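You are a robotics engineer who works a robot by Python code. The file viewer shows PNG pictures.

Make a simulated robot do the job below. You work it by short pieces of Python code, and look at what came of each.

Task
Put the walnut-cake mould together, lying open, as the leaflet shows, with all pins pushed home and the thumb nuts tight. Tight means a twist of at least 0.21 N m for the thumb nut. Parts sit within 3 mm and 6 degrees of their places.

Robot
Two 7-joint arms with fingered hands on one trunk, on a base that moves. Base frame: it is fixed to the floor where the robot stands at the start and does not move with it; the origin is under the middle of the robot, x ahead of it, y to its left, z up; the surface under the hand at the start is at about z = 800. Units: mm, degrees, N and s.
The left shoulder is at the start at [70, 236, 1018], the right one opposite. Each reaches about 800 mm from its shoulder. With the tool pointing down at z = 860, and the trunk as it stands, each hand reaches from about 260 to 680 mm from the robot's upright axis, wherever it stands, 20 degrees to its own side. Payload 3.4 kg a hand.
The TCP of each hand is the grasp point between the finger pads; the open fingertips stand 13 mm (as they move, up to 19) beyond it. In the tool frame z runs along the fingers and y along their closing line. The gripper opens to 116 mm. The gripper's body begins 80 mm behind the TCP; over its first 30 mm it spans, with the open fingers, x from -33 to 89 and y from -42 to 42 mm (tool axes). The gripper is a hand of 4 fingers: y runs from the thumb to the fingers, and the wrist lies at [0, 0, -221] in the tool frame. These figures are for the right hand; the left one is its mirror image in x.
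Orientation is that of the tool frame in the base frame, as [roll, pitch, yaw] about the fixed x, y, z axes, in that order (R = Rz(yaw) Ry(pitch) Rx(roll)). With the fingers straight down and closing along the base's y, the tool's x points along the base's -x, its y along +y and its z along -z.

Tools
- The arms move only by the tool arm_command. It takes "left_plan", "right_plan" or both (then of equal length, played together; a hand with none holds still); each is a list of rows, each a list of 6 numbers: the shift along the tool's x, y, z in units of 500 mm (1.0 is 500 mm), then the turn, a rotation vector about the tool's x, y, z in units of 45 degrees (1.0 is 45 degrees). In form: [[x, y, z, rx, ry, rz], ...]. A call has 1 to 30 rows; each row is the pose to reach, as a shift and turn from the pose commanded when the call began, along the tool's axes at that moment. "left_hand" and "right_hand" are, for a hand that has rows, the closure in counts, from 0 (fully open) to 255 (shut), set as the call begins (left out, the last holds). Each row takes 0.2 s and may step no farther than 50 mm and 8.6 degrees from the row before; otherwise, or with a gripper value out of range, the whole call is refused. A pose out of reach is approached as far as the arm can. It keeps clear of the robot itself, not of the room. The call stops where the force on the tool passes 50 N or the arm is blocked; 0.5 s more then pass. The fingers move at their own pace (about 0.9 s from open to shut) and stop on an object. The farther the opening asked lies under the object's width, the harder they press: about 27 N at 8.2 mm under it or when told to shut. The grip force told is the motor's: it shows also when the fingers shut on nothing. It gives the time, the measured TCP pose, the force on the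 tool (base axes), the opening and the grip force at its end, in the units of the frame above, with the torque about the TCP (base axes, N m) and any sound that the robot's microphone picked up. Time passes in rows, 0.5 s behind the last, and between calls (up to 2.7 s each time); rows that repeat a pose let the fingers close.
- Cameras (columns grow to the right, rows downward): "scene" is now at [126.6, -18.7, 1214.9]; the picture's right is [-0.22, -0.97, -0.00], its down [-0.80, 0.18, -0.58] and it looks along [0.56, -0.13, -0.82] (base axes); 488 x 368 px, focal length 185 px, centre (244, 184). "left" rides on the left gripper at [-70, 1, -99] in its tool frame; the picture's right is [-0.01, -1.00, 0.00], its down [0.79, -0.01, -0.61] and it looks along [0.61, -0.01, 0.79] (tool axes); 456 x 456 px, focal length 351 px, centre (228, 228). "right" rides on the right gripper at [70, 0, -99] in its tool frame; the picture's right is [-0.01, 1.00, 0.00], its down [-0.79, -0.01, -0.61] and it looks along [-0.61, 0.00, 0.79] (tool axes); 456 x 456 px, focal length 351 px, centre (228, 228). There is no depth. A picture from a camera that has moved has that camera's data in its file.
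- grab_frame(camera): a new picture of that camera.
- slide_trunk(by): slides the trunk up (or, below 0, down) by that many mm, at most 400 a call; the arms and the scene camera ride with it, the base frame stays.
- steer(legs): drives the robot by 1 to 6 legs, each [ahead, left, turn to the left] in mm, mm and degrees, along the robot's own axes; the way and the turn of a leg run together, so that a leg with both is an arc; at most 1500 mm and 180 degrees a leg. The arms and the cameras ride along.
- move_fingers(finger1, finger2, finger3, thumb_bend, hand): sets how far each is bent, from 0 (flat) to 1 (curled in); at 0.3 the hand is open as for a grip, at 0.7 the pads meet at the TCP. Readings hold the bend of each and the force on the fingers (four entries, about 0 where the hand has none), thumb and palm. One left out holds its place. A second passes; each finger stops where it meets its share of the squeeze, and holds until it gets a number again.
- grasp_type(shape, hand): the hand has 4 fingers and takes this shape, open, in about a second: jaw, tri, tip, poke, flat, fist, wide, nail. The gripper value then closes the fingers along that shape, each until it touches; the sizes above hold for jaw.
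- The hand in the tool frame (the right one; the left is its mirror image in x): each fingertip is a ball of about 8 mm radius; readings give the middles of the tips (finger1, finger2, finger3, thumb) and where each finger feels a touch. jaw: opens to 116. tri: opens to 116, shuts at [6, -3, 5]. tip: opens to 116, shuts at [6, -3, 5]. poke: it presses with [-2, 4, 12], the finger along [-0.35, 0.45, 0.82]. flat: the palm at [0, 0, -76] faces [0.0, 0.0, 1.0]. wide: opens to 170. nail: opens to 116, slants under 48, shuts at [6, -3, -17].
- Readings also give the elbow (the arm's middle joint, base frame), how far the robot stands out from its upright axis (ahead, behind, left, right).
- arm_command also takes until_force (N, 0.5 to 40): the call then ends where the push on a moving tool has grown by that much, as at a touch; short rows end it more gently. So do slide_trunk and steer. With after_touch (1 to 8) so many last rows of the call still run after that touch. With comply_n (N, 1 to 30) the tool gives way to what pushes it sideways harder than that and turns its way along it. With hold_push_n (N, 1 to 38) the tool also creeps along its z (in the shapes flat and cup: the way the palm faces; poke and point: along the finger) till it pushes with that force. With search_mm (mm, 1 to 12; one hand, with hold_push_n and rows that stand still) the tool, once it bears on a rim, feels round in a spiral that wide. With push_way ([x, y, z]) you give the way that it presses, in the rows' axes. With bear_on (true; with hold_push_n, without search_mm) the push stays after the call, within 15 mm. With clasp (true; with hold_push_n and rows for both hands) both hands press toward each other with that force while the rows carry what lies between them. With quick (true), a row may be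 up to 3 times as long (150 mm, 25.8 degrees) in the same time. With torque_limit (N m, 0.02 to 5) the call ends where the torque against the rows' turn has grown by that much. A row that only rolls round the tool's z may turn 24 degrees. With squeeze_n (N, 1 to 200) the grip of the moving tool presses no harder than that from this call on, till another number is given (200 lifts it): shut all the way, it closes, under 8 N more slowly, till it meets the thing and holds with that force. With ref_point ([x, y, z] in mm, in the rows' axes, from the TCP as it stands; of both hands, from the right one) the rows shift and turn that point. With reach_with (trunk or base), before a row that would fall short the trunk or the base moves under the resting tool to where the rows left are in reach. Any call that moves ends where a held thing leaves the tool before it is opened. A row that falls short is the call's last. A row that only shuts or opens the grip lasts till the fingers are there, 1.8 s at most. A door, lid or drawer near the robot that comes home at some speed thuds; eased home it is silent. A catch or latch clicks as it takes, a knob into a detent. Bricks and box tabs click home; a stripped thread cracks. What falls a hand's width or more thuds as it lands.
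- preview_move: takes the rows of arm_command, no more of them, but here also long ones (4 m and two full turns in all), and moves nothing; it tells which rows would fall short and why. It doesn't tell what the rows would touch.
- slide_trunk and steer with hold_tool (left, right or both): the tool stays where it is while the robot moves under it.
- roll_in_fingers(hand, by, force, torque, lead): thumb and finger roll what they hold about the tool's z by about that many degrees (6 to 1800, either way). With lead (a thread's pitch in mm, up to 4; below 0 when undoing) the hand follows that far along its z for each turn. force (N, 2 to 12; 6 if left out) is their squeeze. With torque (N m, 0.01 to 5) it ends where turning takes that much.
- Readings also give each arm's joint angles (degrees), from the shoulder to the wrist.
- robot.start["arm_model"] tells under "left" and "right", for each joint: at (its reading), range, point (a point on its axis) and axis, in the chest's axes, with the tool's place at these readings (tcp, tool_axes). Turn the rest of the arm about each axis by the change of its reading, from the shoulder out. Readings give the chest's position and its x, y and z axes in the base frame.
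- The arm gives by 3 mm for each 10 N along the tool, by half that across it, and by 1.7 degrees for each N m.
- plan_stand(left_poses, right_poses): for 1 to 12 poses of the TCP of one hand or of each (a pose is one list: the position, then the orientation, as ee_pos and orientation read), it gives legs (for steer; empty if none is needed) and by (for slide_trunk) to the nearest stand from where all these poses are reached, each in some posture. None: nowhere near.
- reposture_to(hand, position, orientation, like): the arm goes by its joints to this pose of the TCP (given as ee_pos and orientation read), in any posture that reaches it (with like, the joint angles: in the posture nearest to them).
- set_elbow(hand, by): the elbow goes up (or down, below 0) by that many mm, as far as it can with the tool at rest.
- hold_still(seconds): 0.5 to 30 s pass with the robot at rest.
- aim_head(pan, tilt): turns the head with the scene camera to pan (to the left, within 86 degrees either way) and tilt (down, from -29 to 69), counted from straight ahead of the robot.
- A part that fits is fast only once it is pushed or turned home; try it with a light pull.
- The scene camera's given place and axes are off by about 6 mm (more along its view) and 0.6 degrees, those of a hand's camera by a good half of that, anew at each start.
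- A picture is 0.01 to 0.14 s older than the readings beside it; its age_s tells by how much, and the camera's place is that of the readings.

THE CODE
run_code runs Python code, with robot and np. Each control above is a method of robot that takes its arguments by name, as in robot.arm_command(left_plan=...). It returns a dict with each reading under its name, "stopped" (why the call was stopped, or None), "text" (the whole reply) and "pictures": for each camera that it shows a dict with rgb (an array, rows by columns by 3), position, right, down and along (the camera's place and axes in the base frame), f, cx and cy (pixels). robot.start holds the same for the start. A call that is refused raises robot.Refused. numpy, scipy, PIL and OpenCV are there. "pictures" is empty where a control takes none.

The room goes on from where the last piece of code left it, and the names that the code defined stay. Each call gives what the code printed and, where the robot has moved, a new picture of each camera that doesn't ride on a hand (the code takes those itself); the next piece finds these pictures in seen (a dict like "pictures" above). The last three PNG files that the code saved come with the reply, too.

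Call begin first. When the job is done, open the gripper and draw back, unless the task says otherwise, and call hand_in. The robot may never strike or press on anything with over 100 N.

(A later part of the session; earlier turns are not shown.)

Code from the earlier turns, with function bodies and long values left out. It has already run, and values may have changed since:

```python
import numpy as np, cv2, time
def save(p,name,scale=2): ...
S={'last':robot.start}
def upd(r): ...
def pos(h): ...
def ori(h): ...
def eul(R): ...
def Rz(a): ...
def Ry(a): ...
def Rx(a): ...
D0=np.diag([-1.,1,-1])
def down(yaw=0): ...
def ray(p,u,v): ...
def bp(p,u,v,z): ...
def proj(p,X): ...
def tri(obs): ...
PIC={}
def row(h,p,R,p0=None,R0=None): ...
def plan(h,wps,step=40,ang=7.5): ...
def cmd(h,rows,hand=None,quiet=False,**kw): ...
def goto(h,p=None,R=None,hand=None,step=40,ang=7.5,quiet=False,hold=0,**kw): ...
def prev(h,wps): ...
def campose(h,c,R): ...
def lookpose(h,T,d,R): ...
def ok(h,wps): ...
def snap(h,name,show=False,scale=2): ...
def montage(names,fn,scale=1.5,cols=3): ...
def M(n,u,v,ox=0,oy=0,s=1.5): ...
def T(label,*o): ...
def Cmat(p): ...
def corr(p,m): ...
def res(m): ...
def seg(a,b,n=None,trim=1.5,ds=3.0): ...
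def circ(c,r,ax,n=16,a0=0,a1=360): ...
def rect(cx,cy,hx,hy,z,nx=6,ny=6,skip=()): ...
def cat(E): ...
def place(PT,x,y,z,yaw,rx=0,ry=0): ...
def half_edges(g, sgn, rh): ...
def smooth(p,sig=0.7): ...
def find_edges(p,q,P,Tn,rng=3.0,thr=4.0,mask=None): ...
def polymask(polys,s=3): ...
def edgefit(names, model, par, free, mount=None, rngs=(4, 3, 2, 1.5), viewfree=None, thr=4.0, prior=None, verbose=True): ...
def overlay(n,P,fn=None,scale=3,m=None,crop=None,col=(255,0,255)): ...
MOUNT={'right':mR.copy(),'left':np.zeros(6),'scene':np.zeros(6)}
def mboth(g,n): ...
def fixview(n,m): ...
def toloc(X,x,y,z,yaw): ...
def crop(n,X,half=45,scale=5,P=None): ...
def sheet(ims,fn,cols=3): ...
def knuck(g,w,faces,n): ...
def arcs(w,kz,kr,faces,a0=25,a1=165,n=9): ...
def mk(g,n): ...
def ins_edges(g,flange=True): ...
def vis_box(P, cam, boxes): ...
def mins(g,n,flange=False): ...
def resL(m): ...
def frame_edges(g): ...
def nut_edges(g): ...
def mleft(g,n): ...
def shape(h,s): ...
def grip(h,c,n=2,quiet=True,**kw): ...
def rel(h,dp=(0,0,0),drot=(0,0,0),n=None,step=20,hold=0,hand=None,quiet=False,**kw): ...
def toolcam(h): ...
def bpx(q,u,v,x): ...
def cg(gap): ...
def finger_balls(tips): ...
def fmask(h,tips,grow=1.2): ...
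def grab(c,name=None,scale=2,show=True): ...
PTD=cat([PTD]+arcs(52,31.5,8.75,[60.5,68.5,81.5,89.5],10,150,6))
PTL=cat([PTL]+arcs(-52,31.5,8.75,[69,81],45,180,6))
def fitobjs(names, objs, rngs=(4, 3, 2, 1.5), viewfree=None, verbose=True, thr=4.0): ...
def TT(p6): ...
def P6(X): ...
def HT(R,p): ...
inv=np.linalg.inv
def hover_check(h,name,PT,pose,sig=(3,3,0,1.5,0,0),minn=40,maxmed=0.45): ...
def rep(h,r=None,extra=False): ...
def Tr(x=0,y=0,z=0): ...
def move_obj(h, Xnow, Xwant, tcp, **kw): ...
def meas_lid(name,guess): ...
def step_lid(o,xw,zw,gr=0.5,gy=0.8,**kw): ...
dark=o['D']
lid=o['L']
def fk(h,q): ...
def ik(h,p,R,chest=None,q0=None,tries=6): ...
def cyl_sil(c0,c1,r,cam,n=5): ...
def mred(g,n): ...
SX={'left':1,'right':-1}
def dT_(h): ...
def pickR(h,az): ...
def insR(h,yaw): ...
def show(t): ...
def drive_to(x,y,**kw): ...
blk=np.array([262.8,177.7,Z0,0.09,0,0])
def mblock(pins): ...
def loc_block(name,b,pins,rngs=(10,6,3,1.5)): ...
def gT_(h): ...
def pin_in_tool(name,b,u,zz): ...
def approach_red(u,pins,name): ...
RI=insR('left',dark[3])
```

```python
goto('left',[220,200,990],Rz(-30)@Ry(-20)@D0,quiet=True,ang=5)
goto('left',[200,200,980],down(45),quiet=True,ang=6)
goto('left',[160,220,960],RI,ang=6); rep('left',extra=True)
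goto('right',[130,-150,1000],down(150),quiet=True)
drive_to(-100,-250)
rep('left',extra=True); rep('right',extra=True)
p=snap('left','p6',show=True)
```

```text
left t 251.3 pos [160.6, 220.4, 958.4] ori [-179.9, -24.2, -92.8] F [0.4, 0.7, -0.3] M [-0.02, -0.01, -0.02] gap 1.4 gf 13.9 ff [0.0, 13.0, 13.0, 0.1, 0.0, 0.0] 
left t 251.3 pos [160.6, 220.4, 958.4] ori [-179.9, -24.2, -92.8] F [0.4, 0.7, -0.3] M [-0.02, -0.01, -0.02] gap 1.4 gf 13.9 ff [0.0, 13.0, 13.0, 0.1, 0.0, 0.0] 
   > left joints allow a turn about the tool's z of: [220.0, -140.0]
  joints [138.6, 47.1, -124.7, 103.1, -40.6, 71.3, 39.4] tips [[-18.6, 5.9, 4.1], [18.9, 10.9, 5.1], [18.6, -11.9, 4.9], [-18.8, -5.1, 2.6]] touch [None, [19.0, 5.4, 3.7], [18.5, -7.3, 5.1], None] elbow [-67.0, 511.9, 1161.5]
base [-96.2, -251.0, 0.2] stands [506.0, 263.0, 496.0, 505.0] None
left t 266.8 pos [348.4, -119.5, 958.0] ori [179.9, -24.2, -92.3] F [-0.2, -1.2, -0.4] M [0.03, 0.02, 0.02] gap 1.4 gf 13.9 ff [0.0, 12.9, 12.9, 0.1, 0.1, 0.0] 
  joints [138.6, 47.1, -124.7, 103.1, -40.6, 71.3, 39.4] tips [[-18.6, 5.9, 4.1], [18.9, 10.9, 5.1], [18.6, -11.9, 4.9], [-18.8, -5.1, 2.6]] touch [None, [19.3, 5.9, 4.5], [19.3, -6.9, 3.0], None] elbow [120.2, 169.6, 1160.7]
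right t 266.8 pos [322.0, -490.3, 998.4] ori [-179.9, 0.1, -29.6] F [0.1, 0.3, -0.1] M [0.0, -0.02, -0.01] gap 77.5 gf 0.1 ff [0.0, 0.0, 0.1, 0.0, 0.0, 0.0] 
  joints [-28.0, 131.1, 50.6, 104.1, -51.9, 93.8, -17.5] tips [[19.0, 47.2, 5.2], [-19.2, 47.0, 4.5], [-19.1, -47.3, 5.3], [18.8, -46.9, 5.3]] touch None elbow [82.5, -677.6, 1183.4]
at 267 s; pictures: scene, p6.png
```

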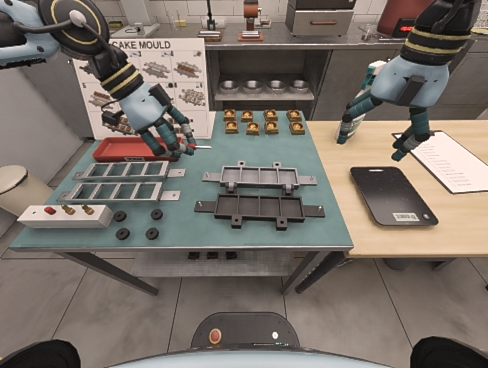

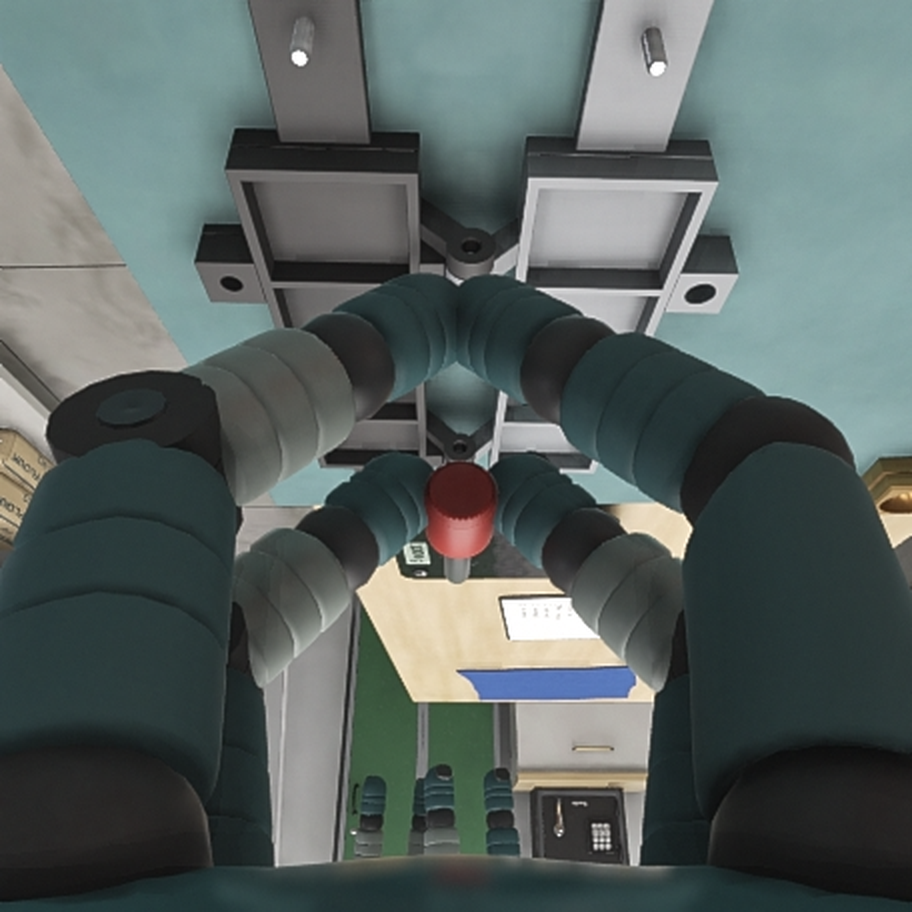

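```python
def loc_mould(names,d,l,rngs=(5,3,2,1.5),verbose=True):
    o=fitobjs(names,{'D':(PTD,d,[2,2,0,1,0,0]),'L':(PTL,l,[2,2,0,1,0,0])},viewfree=(0.45,0.07),rngs=rngs,verbose=False)
    o['rel']=P6(inv(TT(o['D']))@TT(o['L']))
    if verbose: print('mould',o['D'][[0,1,3]],'rel',o['rel'][[0,1,3]],'n',o['_n'],'med %.2f'%o['_med'])
    return o
o=loc_mould(['p6'],dark,lid)
g=(TT(dark)@[52,150,31.5+10,1])[:3]
goto('left',g-RI@gT_('left')+[0,0,30],RI,quiet=True,step=25)
goto('left',g-RI@gT_('left'),RI,step=10,until_force=3)
shape('right','wide')
print(ok('right',[([420,-275,950],down(130)),([415,-262,890],down(130))]))
goto('right',[420,-275,950],down(130),quiet=True); goto('right',[415,-262,890],down(130),until_force=5)
p=snap('right','q1r',show=True,scale=3); p=grab('left','q1l',3)
o=loc_mould(['q1r','q1l'],dark,lid)
```

```text
mould [ 292.38 -289.26   -3.17] rel [104.13  -0.43   0.09] n 280 med 0.16
left t 271.2 pos [352.8, -123.9, 838.6] ori [179.8, -23.6, -93.3] F [-0.2, -0.1, 0.4] M [0.0, 0.02, 0.0] gap 1.4 gf 13.3 ff [0.0, 12.8, 12.9, 0.0, 0.0, 0.0] 
right hand would fall short: row 3, 4, 5, 6, 7 (row 3: joint 1, 2 at its end (1 is at the shoulder); short by 17.0 mm and 1.0 degrees; another posture of the arm reaches the last pose; with reach_with the robot looks for a place from which the rows are in reach)
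right t 274.5 pos [375.1, -374.1, 970.4] ori [-179.9, -0.2, -40.6] F [0.0, 1.1, 0.0] M [0.03, 0.03, -0.01] gap 168.7 gf 0.1 ff [0.0, 0.0, 0.0, 0.0, 0.1, 0.0] 
   > right hand out of reach, approached as far as the arm can: row 1 (row 1: joint 1, 2 at its end (1 is at the shoulder); short by 35.0 mm and 2.0 degrees)
mould [ 292.9  -289.11   -3.17] rel [104.18  -0.21   0.15] n 913 med 0.17
at 275 s; pictures: scene, q1r.png, q1l.png
```

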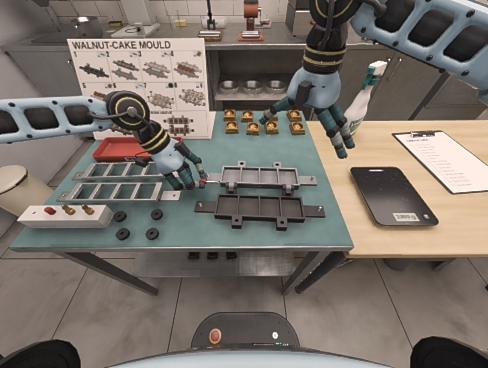

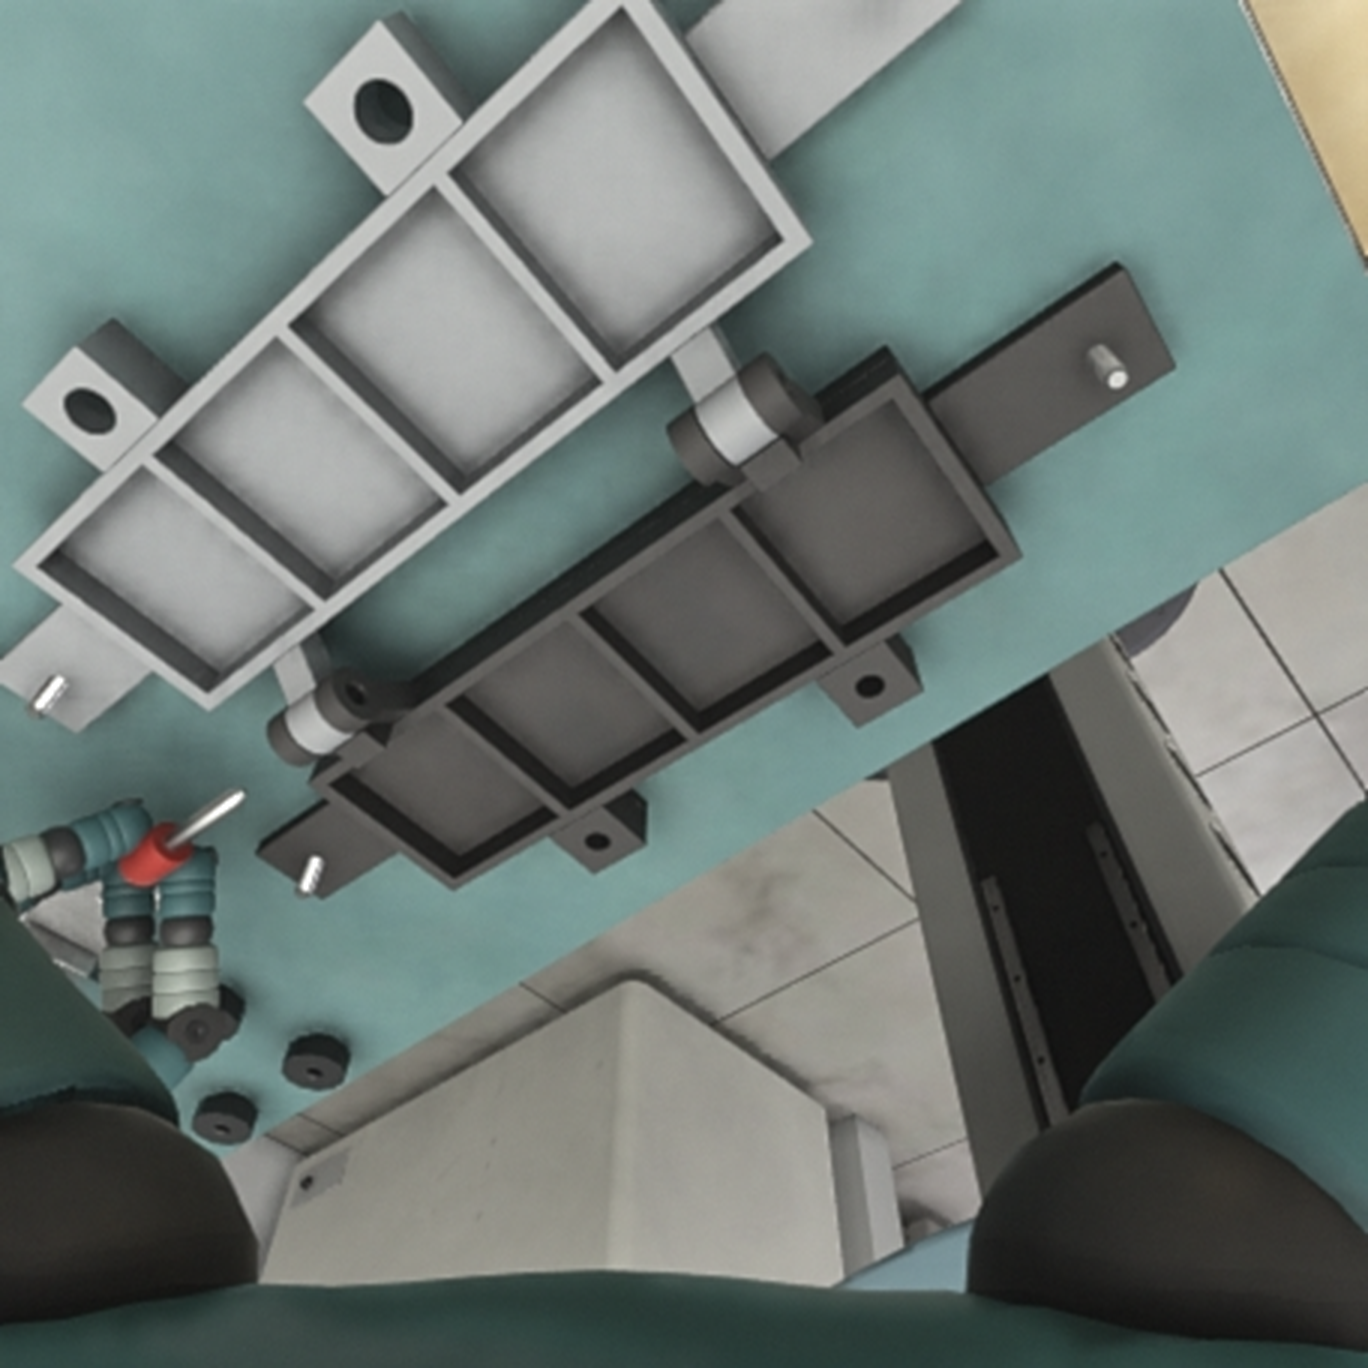

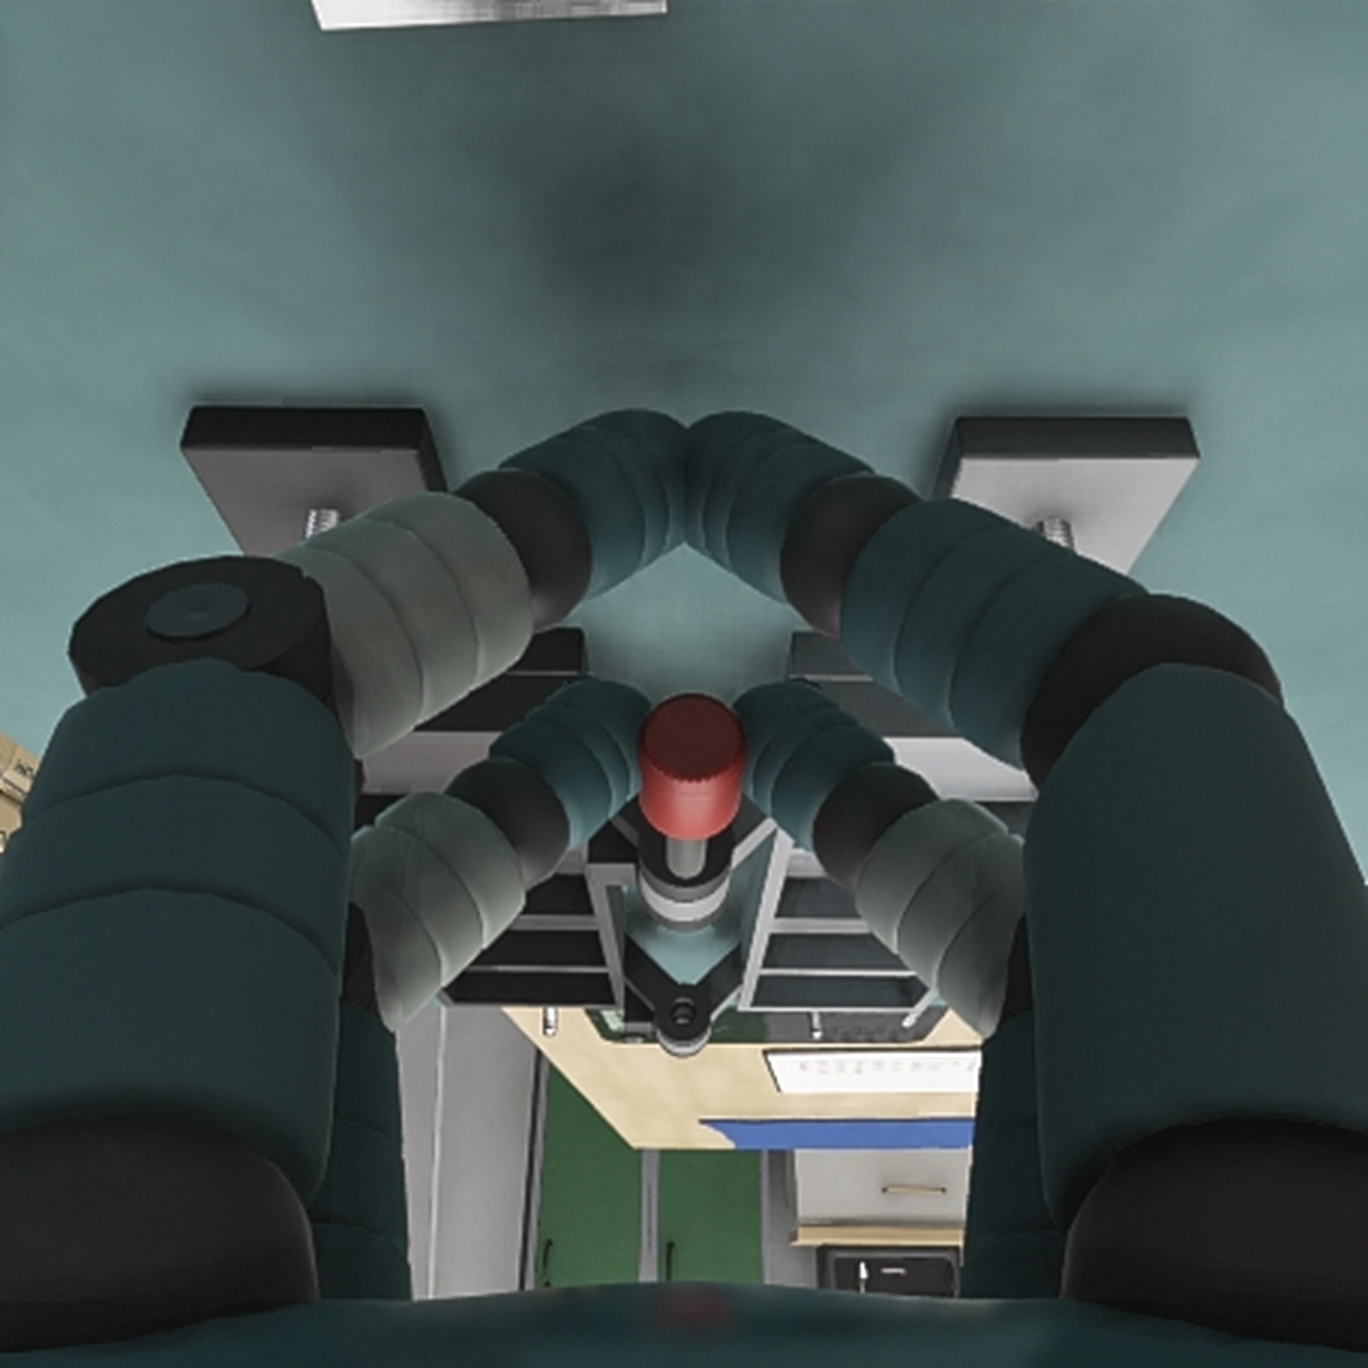

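```python
print(S['last']['right_joint angles'])
for q0 in ([125,20,-110,90,-55,85,-20],[125,20,110,90,55,85,20],[125,20,-110,90,55,-85,20]):
    X,pts=fk('right',q0); print(X[:3,3],eul(X[:3,:3]),pts[3])
    print(show(ik('right',np.array([420,-300,960.]),down(130),None,q0,tries=1)), show(ik('right',np.array([415,-262,890.]),down(130),None,q0,tries=1)))
X,pts=fk('left',[125,20,-110,90,-55,85,-20]); print(X[:3,3],eul(X[:3,:3]),pts[3])
```

```text
[-66.3, 146.5, 90.1, 90.2, -70.1, 102.7, 9.9]
[444.62 -42.5  -89.04] [-179.8     2.11   -7.69] [ 291.08 -302.52  145.95]
[123, 12, -111, 68, -56, 91, 10] err 0.0 margin 24 elbow [208, -518, 1159] [113, 9, -106, 71, -65, 86, 17] err 0.0 margin 29 elbow [229, -503, 1119]
[ 294.7  -547.16 -193.95] [157.87  -5.34 156.01] [ 276.1  -353.09  135.34]
[110, -23, 147, 4, 40, 115, -19] err 44.3 margin 0 elbow [224, -394, 1084] [101, -23, 147, 2, 43, 110, -16] err 52.0 margin 0 elbow [230, -393, 1044]
[ 639.21 -128.74   48.14] [146.07  62.7  118.52] [ 291.08 -302.52  145.95]
[113, 15, -95, 68, 110, -99, -166] err 0.0 margin 6 elbow [224, -527, 1123] [105, 11, -95, 71, 104, -93, -160] err 0.0 margin 12 elbow [238, -509, 1087]
[444.72  45.27 -89.29] [-179.62   -2.13 -172.32] [291.16 306.05 144.92]
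at 275 s; pictures: none, as the robot has not moved
```

```python
goto('right',[375,-400,1020],down(150),quiet=True)
goto('right',[300,-650,1000],down(180)); rep('right',extra=True)
qa=np.array(S['last']['right_joint angles'])
t=ik('right',pos('right'),ori('right'),None,[qa[0]+180,180-qa[1],qa[2]-180,*qa[3:]],tries=1); print(show(t)); qb=t[0]
for s in np.linspace(0,1,7):
    X,pts=fk('right',qa+(qb-qa)*s); ch=np.array(S['last']['chest position']); print((X[:3,3]+ch).round(0),(pts[3]+ch).round(0))
```

```text
right t 278.0 pos [299.2, -651.6, 999.1] ori [-179.4, -0.1, 0.0] F [-0.5, 0.7, 0.3] M [0.01, -0.01, -0.01] gap 168.8 gf 0.1 ff [0.0, 0.0, 0.0, 0.1, 0.0, 0.1] 
right t 278.0 pos [299.2, -651.6, 999.1] ori [-179.4, -0.1, 0.0] F [-0.5, 0.7, 0.3] M [0.01, -0.01, -0.01] gap 168.8 gf 0.1 ff [0.0, 0.0, 0.0, 0.1, 0.0, 0.1] 
   > right joints allow a turn about the tool's z of: [240.0, -100.0]
  joints [-31.5, 105.3, 59.7, 99.5, -70.8, 113.3, -64.8] tips [[19.4, 93.6, -14.2], [-18.7, 93.6, -12.7], [-18.8, -90.3, -10.0], [19.4, -94.5, -13.1]] touch None elbow [36.4, -743.0, 1089.8]
[148, 74, -121, 99, -71, 113, -65] err 0.0 margin 2 elbow [36, -744, 1094]
[ 296. -652. 1003.] [  35. -744. 1093.]
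[ 272. -693.  996.] [  -1. -754. 1080.]
[ 262. -704.  975.] [ -13. -760. 1053.]
[ 272. -687.  958.] [  -1. -760. 1031.]
[ 289. -659.  957.] [  24. -757. 1031.]
[ 301. -642.  972.] [  43. -750. 1056.]
[ 299. -653.  999.] [  37. -743. 1095.]
at 278 s; pictures: scene
```

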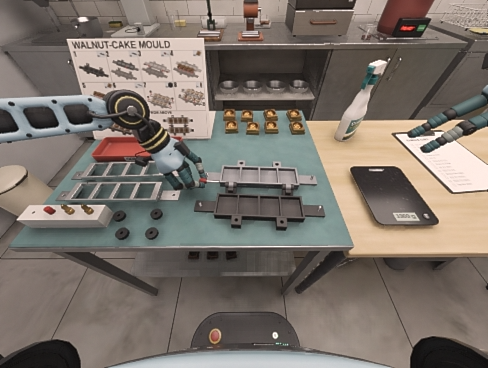

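```python
r=upd(robot.reposture_to(hand='right',position=[310,-650,990],orientation=[180,0,0],like=[140,70,-115,99,-71,108,-60])); rep('right',extra=True)
t=ok('right',[([400,-400,980],down(150)),([420,-275,950],down(130)),([415,-262,890],down(130))]); print(t)
if t.startswith('every'):
    goto('right',[400,-400,980],down(150),quiet=True); goto('right',[420,-275,950],down(130),quiet=True); goto('right',[415,-262,890],down(130),until_force=5); rep('right',extra=True)
    p=snap('right','q1r',show=True,scale=3); p=grab('left','q1l',show=False)
    o=loc_mould(['q1r','q1l'],dark,lid)
```

```text
right t 282.6 pos [309.5, -650.1, 989.8] ori [-179.7, 0.2, -0.1] F [0.1, -0.1, 0.0] M [-0.01, 0.0, 0.02] gap 168.7 gf 0.1 ff [0.1, 0.1, 0.1, 0.0, 0.1, 0.1] 
  joints [141.0, 74.4, -114.7, 98.7, -72.7, 112.4, -64.7] tips [[19.4, 93.6, -14.2], [-18.7, 93.6, -12.7], [-18.8, -90.3, -10.0], [19.4, -94.5, -13.1]] touch None elbow [45.8, -744.6, 1087.9]
every row is in reach
right t 289.7 pos [413.9, -261.1, 887.6] ori [179.9, -0.1, -50.3] F [0.1, 0.1, -0.1] M [0.01, 0.01, 0.0] gap 169.6 gf 0.0 ff [0.1, 0.0, 0.1, 0.0, 0.0, 0.1] 
right t 289.7 pos [413.9, -261.1, 887.6] ori [179.9, -0.1, -50.3] F [0.1, 0.1, -0.1] M [0.01, 0.01, 0.0] gap 169.6 gf 0.0 ff [0.1, 0.0, 0.1, 0.0, 0.0, 0.1] 
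   > right joints allow a turn about the tool's z of: [170.0, -190.0]
  joints [119.7, 7.4, -116.1, 71.9, -55.1, 80.9, 15.3] tips [[19.4, 93.6, -14.2], [-18.7, 93.6, -12.7], [-18.6, -94.2, -14.0], [19.4, -94.5, -13.1]] touch None elbow [215.1, -495.7, 1141.3]
mould [ 292.4  -288.94   -3.21] rel [104.24  -0.2    0.18] n 666 med 0.16
at 290 s; pictures: scene, q1r.png
```

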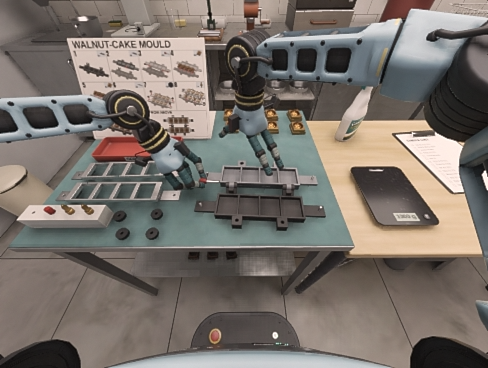

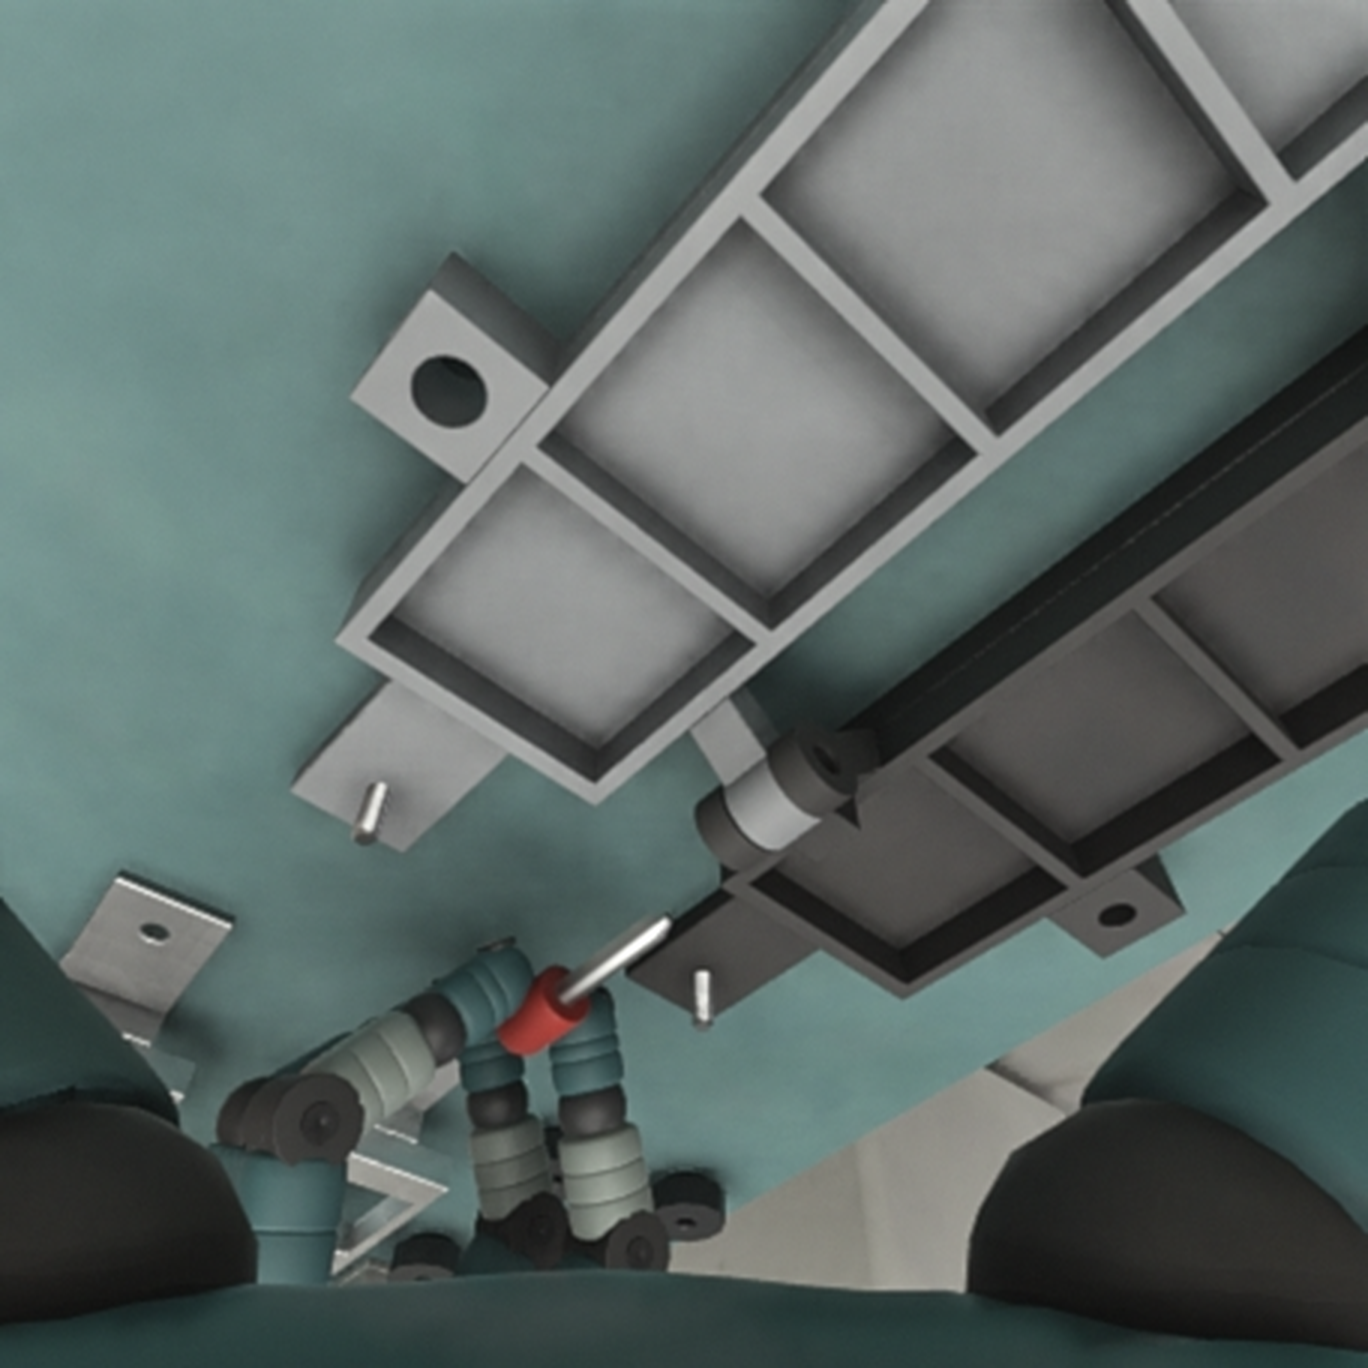

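```python
def pin_axis(g,side):
    a=np.radians(g['pa']); b=np.radians(g['pe'])
    d=np.array([np.sin(a)*np.cos(b),-side*np.cos(a)*np.cos(b),np.sin(b)])
    return np.array([g['pw'],g['pu'],g['pz']]),d
def ring(c,d,r,cam,a0,a1,n):
    v=cam-c; v=v-d*(v@d); v/=np.linalg.norm(v); w=np.cross(d,v); th=np.radians(np.linspace(a0,a1,n))
    return c+r*(np.cos(th)[:,None]*v+np.sin(th)[:,None]*w), -np.sin(th)[:,None]*v+np.cos(th)[:,None]*w
PINL=dict(L=29.,r=3.0,R=6.9,H=18.)
def pin_edges(c,d,cam,g,vis=None):
    L=g['L'] if vis is None else min(vis,g['L'])
    E=cyl_sil(c-d*(g['H']-2),c-d*1.5,g['R'],cam,7)
    behind=(cam-c)@d<0
    if behind:
        E.append(ring(c-d*(g['H']-0.6),d,g['R']-0.4,cam,130,230,7)); E.append(ring(c-d*0.3,d,g['R']-0.2,cam,-60,60,7))
        s0=13 if abs((cam-c)@d)/np.linalg.norm(cam-c)>0.8 else 6
    else:
        E.append(ring(c-d*(g['H']-0.6),d,g['R']-0.4,cam,-50,50,7)); s0=5
    if L>s0+2: E+=cyl_sil(c+d*s0,c+d*L,g['r'],cam,12)
    else: E+=[(np.tile(c+d*1e4,(12,1))+[0,0,5000],np.tile(d,(12,1)))]*2
    return cat(E)
def fit_pin(names,d0,l0,pin0,side,extra=(),vis=None,rngs=(5,3,2,1.5),pri=(1.5,3),fn='o1.png'):
    o=loc_mould(names,d0,l0)
    nn=[]
    for n,v in zip(names,o['_views']):
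        q=corr(PIC[n],MOUNT[PIC[n]['cam']]+v); q['cam']='fixed'; q['mask']=None; PIC[n+'*']=q; nn.append(n+'*')
    X=TT(o['D'])
    def model(g,n):
        c,d=pin_axis(g,side); return pin_edges((X@np.append(c,1))[:3],X[:3,:3]@d,PIC[n]['position'],g,vis)
    par=dict(PINL); par.update({k:pin0[k] for k in ('pw','pu','pz','pa','pe')})
    g=edgefit(nn,model,par,['pw','pu','pz','pa','pe']+list(extra),rngs=rngs,viewfree=(0.15,0.02),thr=3,prior={'pw':(par['pw'],pri[0]),'pu':(par['pu'],pri[0]),'pz':(par['pz'],pri[0]),'pa':(par['pa'],pri[1]),'pe':(par['pe'],pri[1])})
    c,d=pin_axis(g,side); tip=c+d*(g['L']+3); g['tip']=tip; g['c']=c; g['d']=d; g['o']=o
    print('  head face',c-[52,side*89.5,31.5],' tip',tip-[52,side*89.5,31.5],'yaw %.2f elev %.2f'%(g['pa'],g['pe']))
    Xc=(X@np.append(c+d*12,1))[:3]; H=np.vstack([circ([52,side*89.5,31.5],r,'y',16)[0] for r in (3.2,8.75)]); H=H@X[:3,:3].T+X[:3,3]
    if fn: sheet([crop(n,Xc,half=55,scale=6,P=np.vstack([model(g,n)[0],H])) for n in nn],fn,2)
    return g
pl=PIC['q1l']; c0=(inv(TT(dark))@np.append(pl['tcp']+pl['R']@(gT_('left')+10.3*dT_('left')),1))[:3]; print(c0)
pg=fit_pin(['q1r','q1l'],dark,lid,dict(pw=c0[0],pu=c0[1],pz=c0[2],pa=0,pe=0),1,extra=('r','R','H'))
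```

```text
[ 51.69 140.19  42.58]
mould [ 292.4  -288.94   -3.21] rel [104.24  -0.2    0.18] n 666 med 0.16
fit: n 90 med 0.34 rms 0.69 {'pw': 52.32, 'pu': 142.22, 'pz': 44.88, 'pa': -0.71, 'pe': 3.43, 'r': 2.75, 'R': 6.71, 'H': 16.95}
  head face [ 0.32 52.72 13.38]  tip [-0.07 20.78 15.29] yaw -0.71 elev 3.43
at 290 s; pictures: o1.png
```

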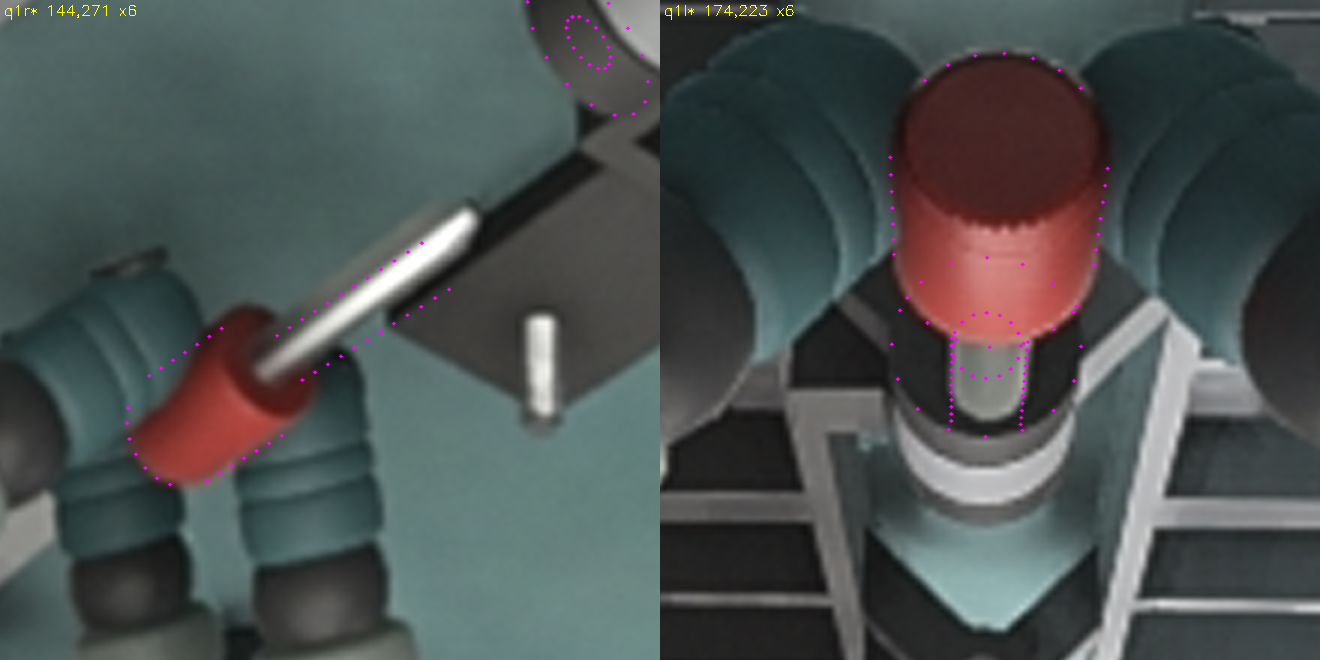

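```python
def zoom(n,u0,v0,u1,v1,s,gamma=0.7,P=None,grid=5):
    im=PIC[n]['rgb'][v0:v1,u0:u1].astype(float)/255
    im=(255*im**gamma).astype(np.uint8); im=cv2.resize(im,None,fx=s,fy=s,interpolation=cv2.INTER_CUBIC)
    if P is not None:
        for u,v in (proj(corr(PIC[n],MOUNT[PIC[n]['cam']]),P)-[u0,v0])*s:
            if abs(u)<1e4 and abs(v)<1e4: cv2.circle(im,(int(round((u-.5)*8)),int(round((v-.5)*8))),12,(255,0,255),-1,cv2.LINE_AA,3)
    cv2.putText(im,'%s %d,%d x%d'%(n,u0,v0,s),(3,15),0,0.5,(255,255,0),1)
    return im
sheet([zoom('q1r*',160,295,230,365,10),zoom('q1l*',195,225,265,295,10)],'o1.png',2)
```

```text
at 290 s; pictures: o1.png
```

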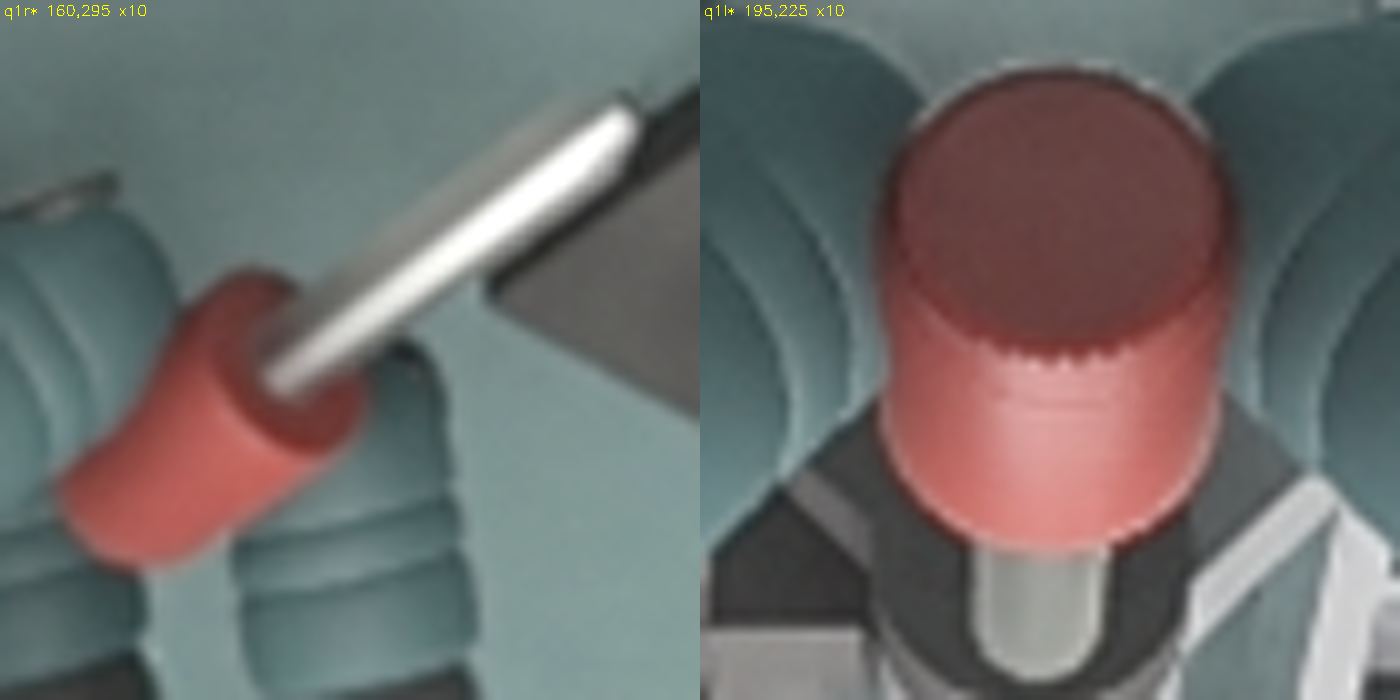

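```python
o=pg['o']; Xi=inv(TT(o['D']))
A,e=tri([(PIC['q1r*'],189.1,331.2),(PIC['q1l*'],230.1,265.8)]); print(e); A=(Xi@np.append(A,1))[:3]
B,e=tri([(PIC['q1r*'],219.5,308.5),(PIC['q1l*'],228.9,287.1)]); print(e); B=(Xi@np.append(B,1))[:3]
print(A,B,np.linalg.norm(B-A)); d=(B-A)/np.linalg.norm(B-A); print(np.degrees(np.arcsin(d)))
for n in ('q1r','q1l'): print(PIC[n+'*']['position']-corr(PIC[n],MOUNT[PIC[n]['cam']])['position'])
PINL.update(L=32.,r=3.0)
pg=fit_pin(['q1r','q1l'],dark,lid,dict(pw=A[0],pu=A[1],pz=A[2],pa=np.degrees(np.arcsin(d[0])),pe=np.degrees(np.arcsin(d[2]))),1,rngs=(1.5,1.2,1.0))
```

```text
[array([-0., -0.]), array([-0.,  0.])]
[array([-0.2, -0.2]), array([-0.2,  0.2])]
[ 52.49 140.52  43.96] [ 52.1  110.65  42.74] 29.89919463465183
[ -0.74 -87.55  -2.34]
[0.15 0.07 0.06]
[-0.13  0.05 -0.72]
mould [ 292.4  -288.94   -3.21] rel [104.24  -0.2    0.18] n 666 med 0.16
fit: n 86 med 0.25 rms 0.52 {'pw': 52.55, 'pu': 140.98, 'pz': 43.68, 'pa': -0.52, 'pe': -1.92}
  head face [ 0.55 51.48 12.18]  tip [ 0.23 16.5  11.01] yaw -0.52 elev -1.92
at 290 s; pictures: o1.png
```

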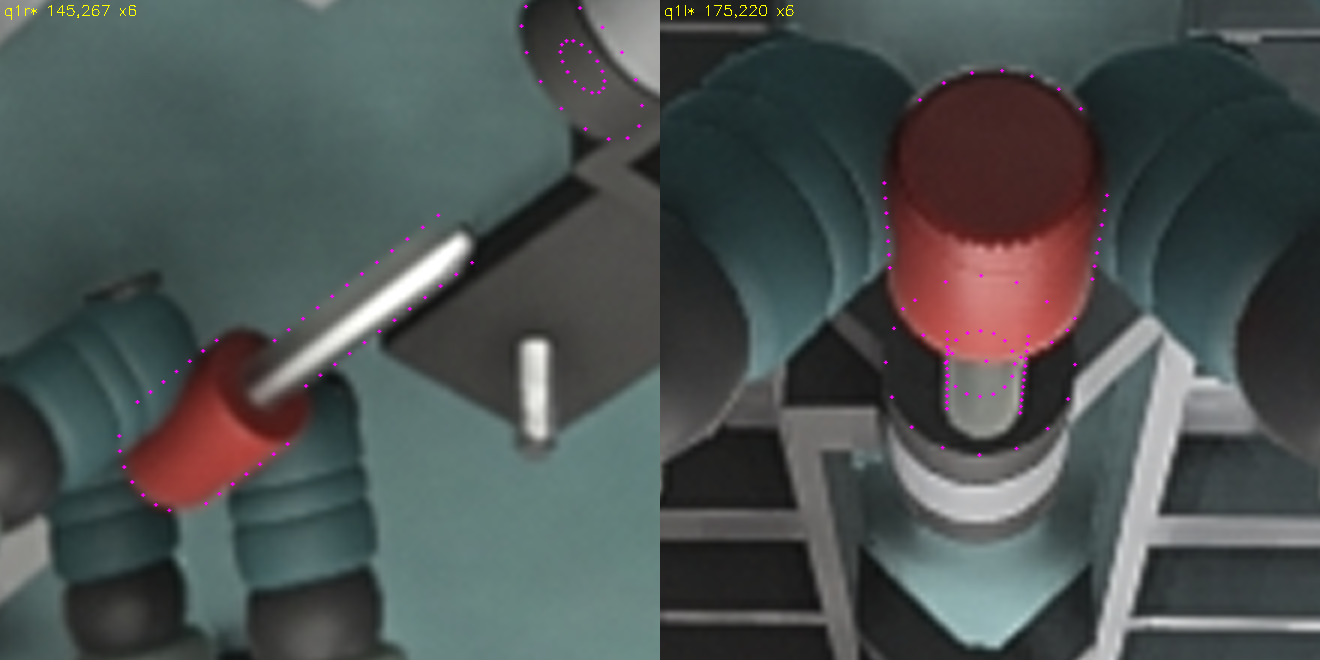

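```python
PINL.update(L=30.,r=2.9,R=6.85)
def camT(n): p=PIC[n]; return HT(Cmat(p),p['position'])
def store_pin(g,hn,side,c=None,d=None):
    X=inv(camT(hn+'*'))@TT(g['o']['D']); c=g['c'] if c is None else c; d=g['d'] if d is None else d
    return (X@np.append(c,1))[:3],X[:3,:3]@d
def predict_pin(names,hn,pinc,side,d0,l0):
    o=loc_mould(names,d0,l0,verbose=False); v=o['_views'][names.index(hn)]
    q=corr(PIC[hn],MOUNT[PIC[hn]['cam']]+v); X=inv(TT(o['D']))@HT(Cmat(q),q['position'])
    c=(X@np.append(pinc[0],1))[:3]; d=X[:3,:3]@pinc[1]
    print('  own camera says: head',c-[52,side*89.5,31.5],'tip',c+d*33-[52,side*89.5,31.5],'yaw/elev',np.degrees(np.arcsin(d[[0,2]])))
    return dict(pw=c[0],pu=c[1],pz=c[2],pa=np.degrees(np.arcsin(d[0])),pe=np.degrees(np.arcsin(d[2])))
def move_pin(h,g,side,tip_u,gr=1.0,gt=1.0,**kw):
    Rm=Rz(g['o']['D'][3]); dw=np.array([0,-side,0.]); ax=np.cross(g['d'],dw); dr=Rm@ax*57.3*gr
    want=np.array([52.05,side*(89.5+tip_u),31.5]); e=want-g['tip']; e[[0,2]]*=gt
    tipw=(TT(g['o']['D'])@np.append(g['tip'],1))[:3]
    dp=Rm@e+np.cross(np.radians(dr),pos(h)-tipw)
    return rel(h,dp,dr,**kw)
c_=(pg['c']+A)/2; d_=(pg['d']+d)/2; d_/=np.linalg.norm(d_); pg['c']=c_; pg['d']=d_; pg['tip']=c_+33*d_
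pinc=store_pin(pg,'q1l',1)
move_pin('left',pg,1,6,step=3,until_force=2)
def see_pin(side,vis=None,pri=(1,1)):
    snap('right','q2r'); grab('left','q2l',show=False)
    p0=predict_pin(['q2r','q2l'],'q2l',pinc,side,dark,lid)
    return fit_pin(['q2r','q2l'],dark,lid,p0,side,rngs=(2,1.5,1.2),vis=vis,pri=pri)
pg=see_pin(1)
```

```text
left t 292.2 pos [354.3, -134.1, 826.2] ori [179.7, -26.0, -92.8] F [-0.4, 0.1, 0.2] M [-0.01, 0.01, 0.01] gap 1.4 gf 13.7 ff [0.1, 12.8, 12.8, 0.0, 0.0, 0.0] 
  own camera says: head [ 0.09 38.81  0.5 ] tip [-0.02  5.81  0.53] yaw/elev [-0.19  0.05]
mould [ 292.61 -289.16   -3.21] rel [104.23  -0.19   0.2 ] n 650 med 0.16
fit: n 86 med 0.38 rms 0.54 {'pw': 52.05, 'pu': 128.75, 'pz': 31.96, 'pa': 0.11, 'pe': -0.27}
  head face [ 0.05 39.25  0.46]  tip [0.11 6.25 0.31] yaw 0.11 elev -0.27
at 293 s; pictures: scene, o1.png
```

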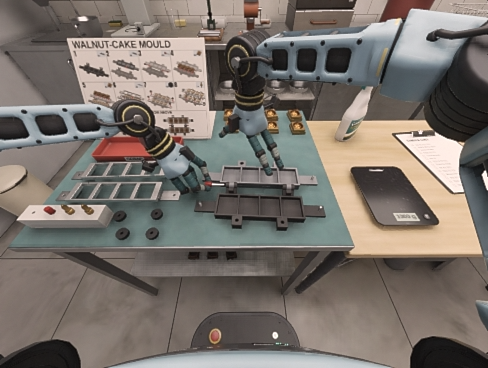

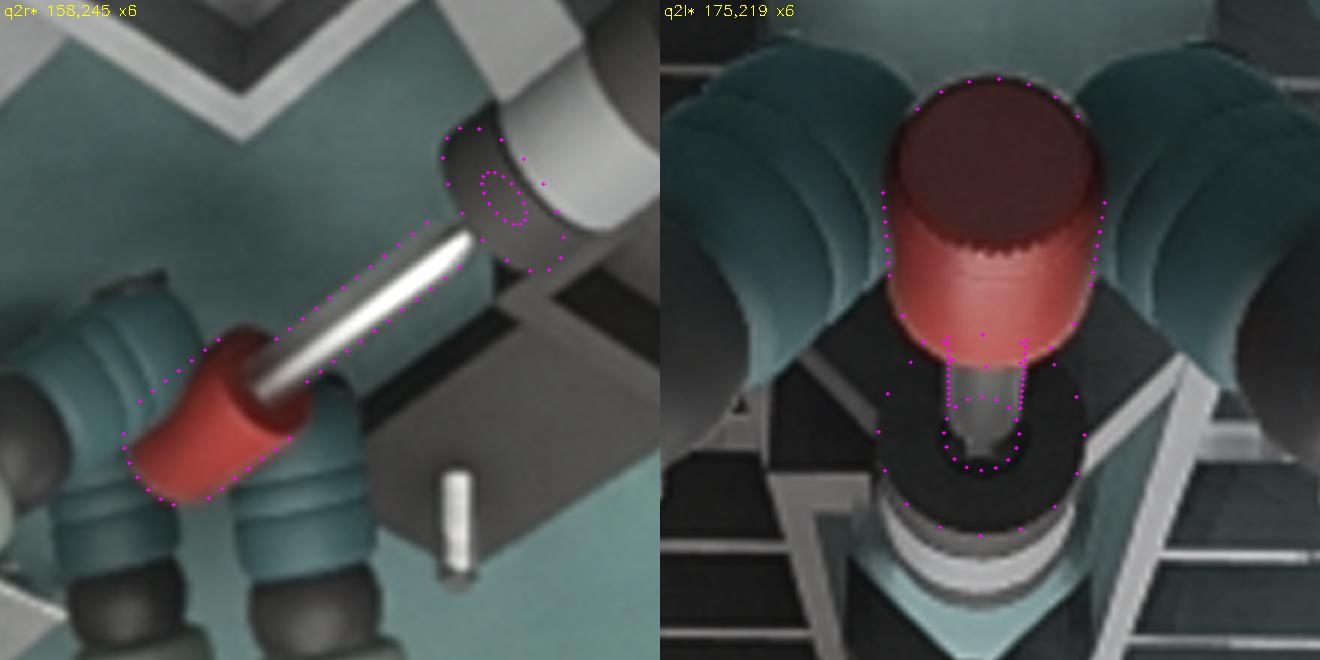

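```python
def feed(h,side,dist,corr_wz=(0,0),uf=3,step=1.5):
    Rm=Rz(dark[3]); r=rel(h,Rm@[corr_wz[0],-side*dist,corr_wz[1]],step=step,until_force=uf,quiet=True)
    r2=upd(robot.hold_still(seconds=0.6)); print('fed',dist,'F(mould axes)',Rm.T@r2[h+'_mean force'],'ff',r2[h+'_finger forces'])
    return r['stopped']
st=feed('left',1,11,(0,-0.35))
pg=see_pin(1,vis=22)
if not st:
    st=feed('left',1,10,(-0.6*(pg['c'][0]-52.05),-0.6*(pg['c'][2]-31.5)))
    pg=see_pin(1,vis=12)
```

```text
fed 11 F(mould axes) [-0.15 -0.53 -0.17] ff [0.0, 12.8, 12.9, 0.0, 0.0, 0.0]
  own camera says: head [ 0.53 28.65 -0.23] tip [ 0.44 -4.35 -0.18] yaw/elev [-0.15  0.08]
mould [ 292.26 -288.91   -3.23] rel [104.27  -0.16   0.23] n 649 med 0.16
fit: n 88 med 0.32 rms 0.59 {'pw': 52.57, 'pu': 118.66, 'pz': 31.28, 'pa': 0.44, 'pe': -0.13}
  head face [ 0.57 29.16 -0.22]  tip [ 0.82 -3.84 -0.29] yaw 0.44 elev -0.13
fed 10 F(mould axes) [ 0.03  0.19 -0.32] ff [0.0, 12.7, 12.8, 0.0, 0.0, 0.0]
  own camera says: head [ 0.15 17.96 -0.48] tip [  0.05 -15.04  -0.44] yaw/elev [-0.16  0.06]
mould [ 291.94 -289.04   -3.21] rel [104.3   -0.22   0.2 ] n 629 med 0.17
fit: n 68 med 0.22 rms 0.47 {'pw': 52.44, 'pu': 107.82, 'pz': 31.07, 'pa': 1.68, 'pe': 0.6}
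  head face [ 0.44 18.32 -0.43]  tip [  1.4  -14.67  -0.09] yaw 1.68 elev 0.60
at 299 s; pictures: scene, o1.png
```

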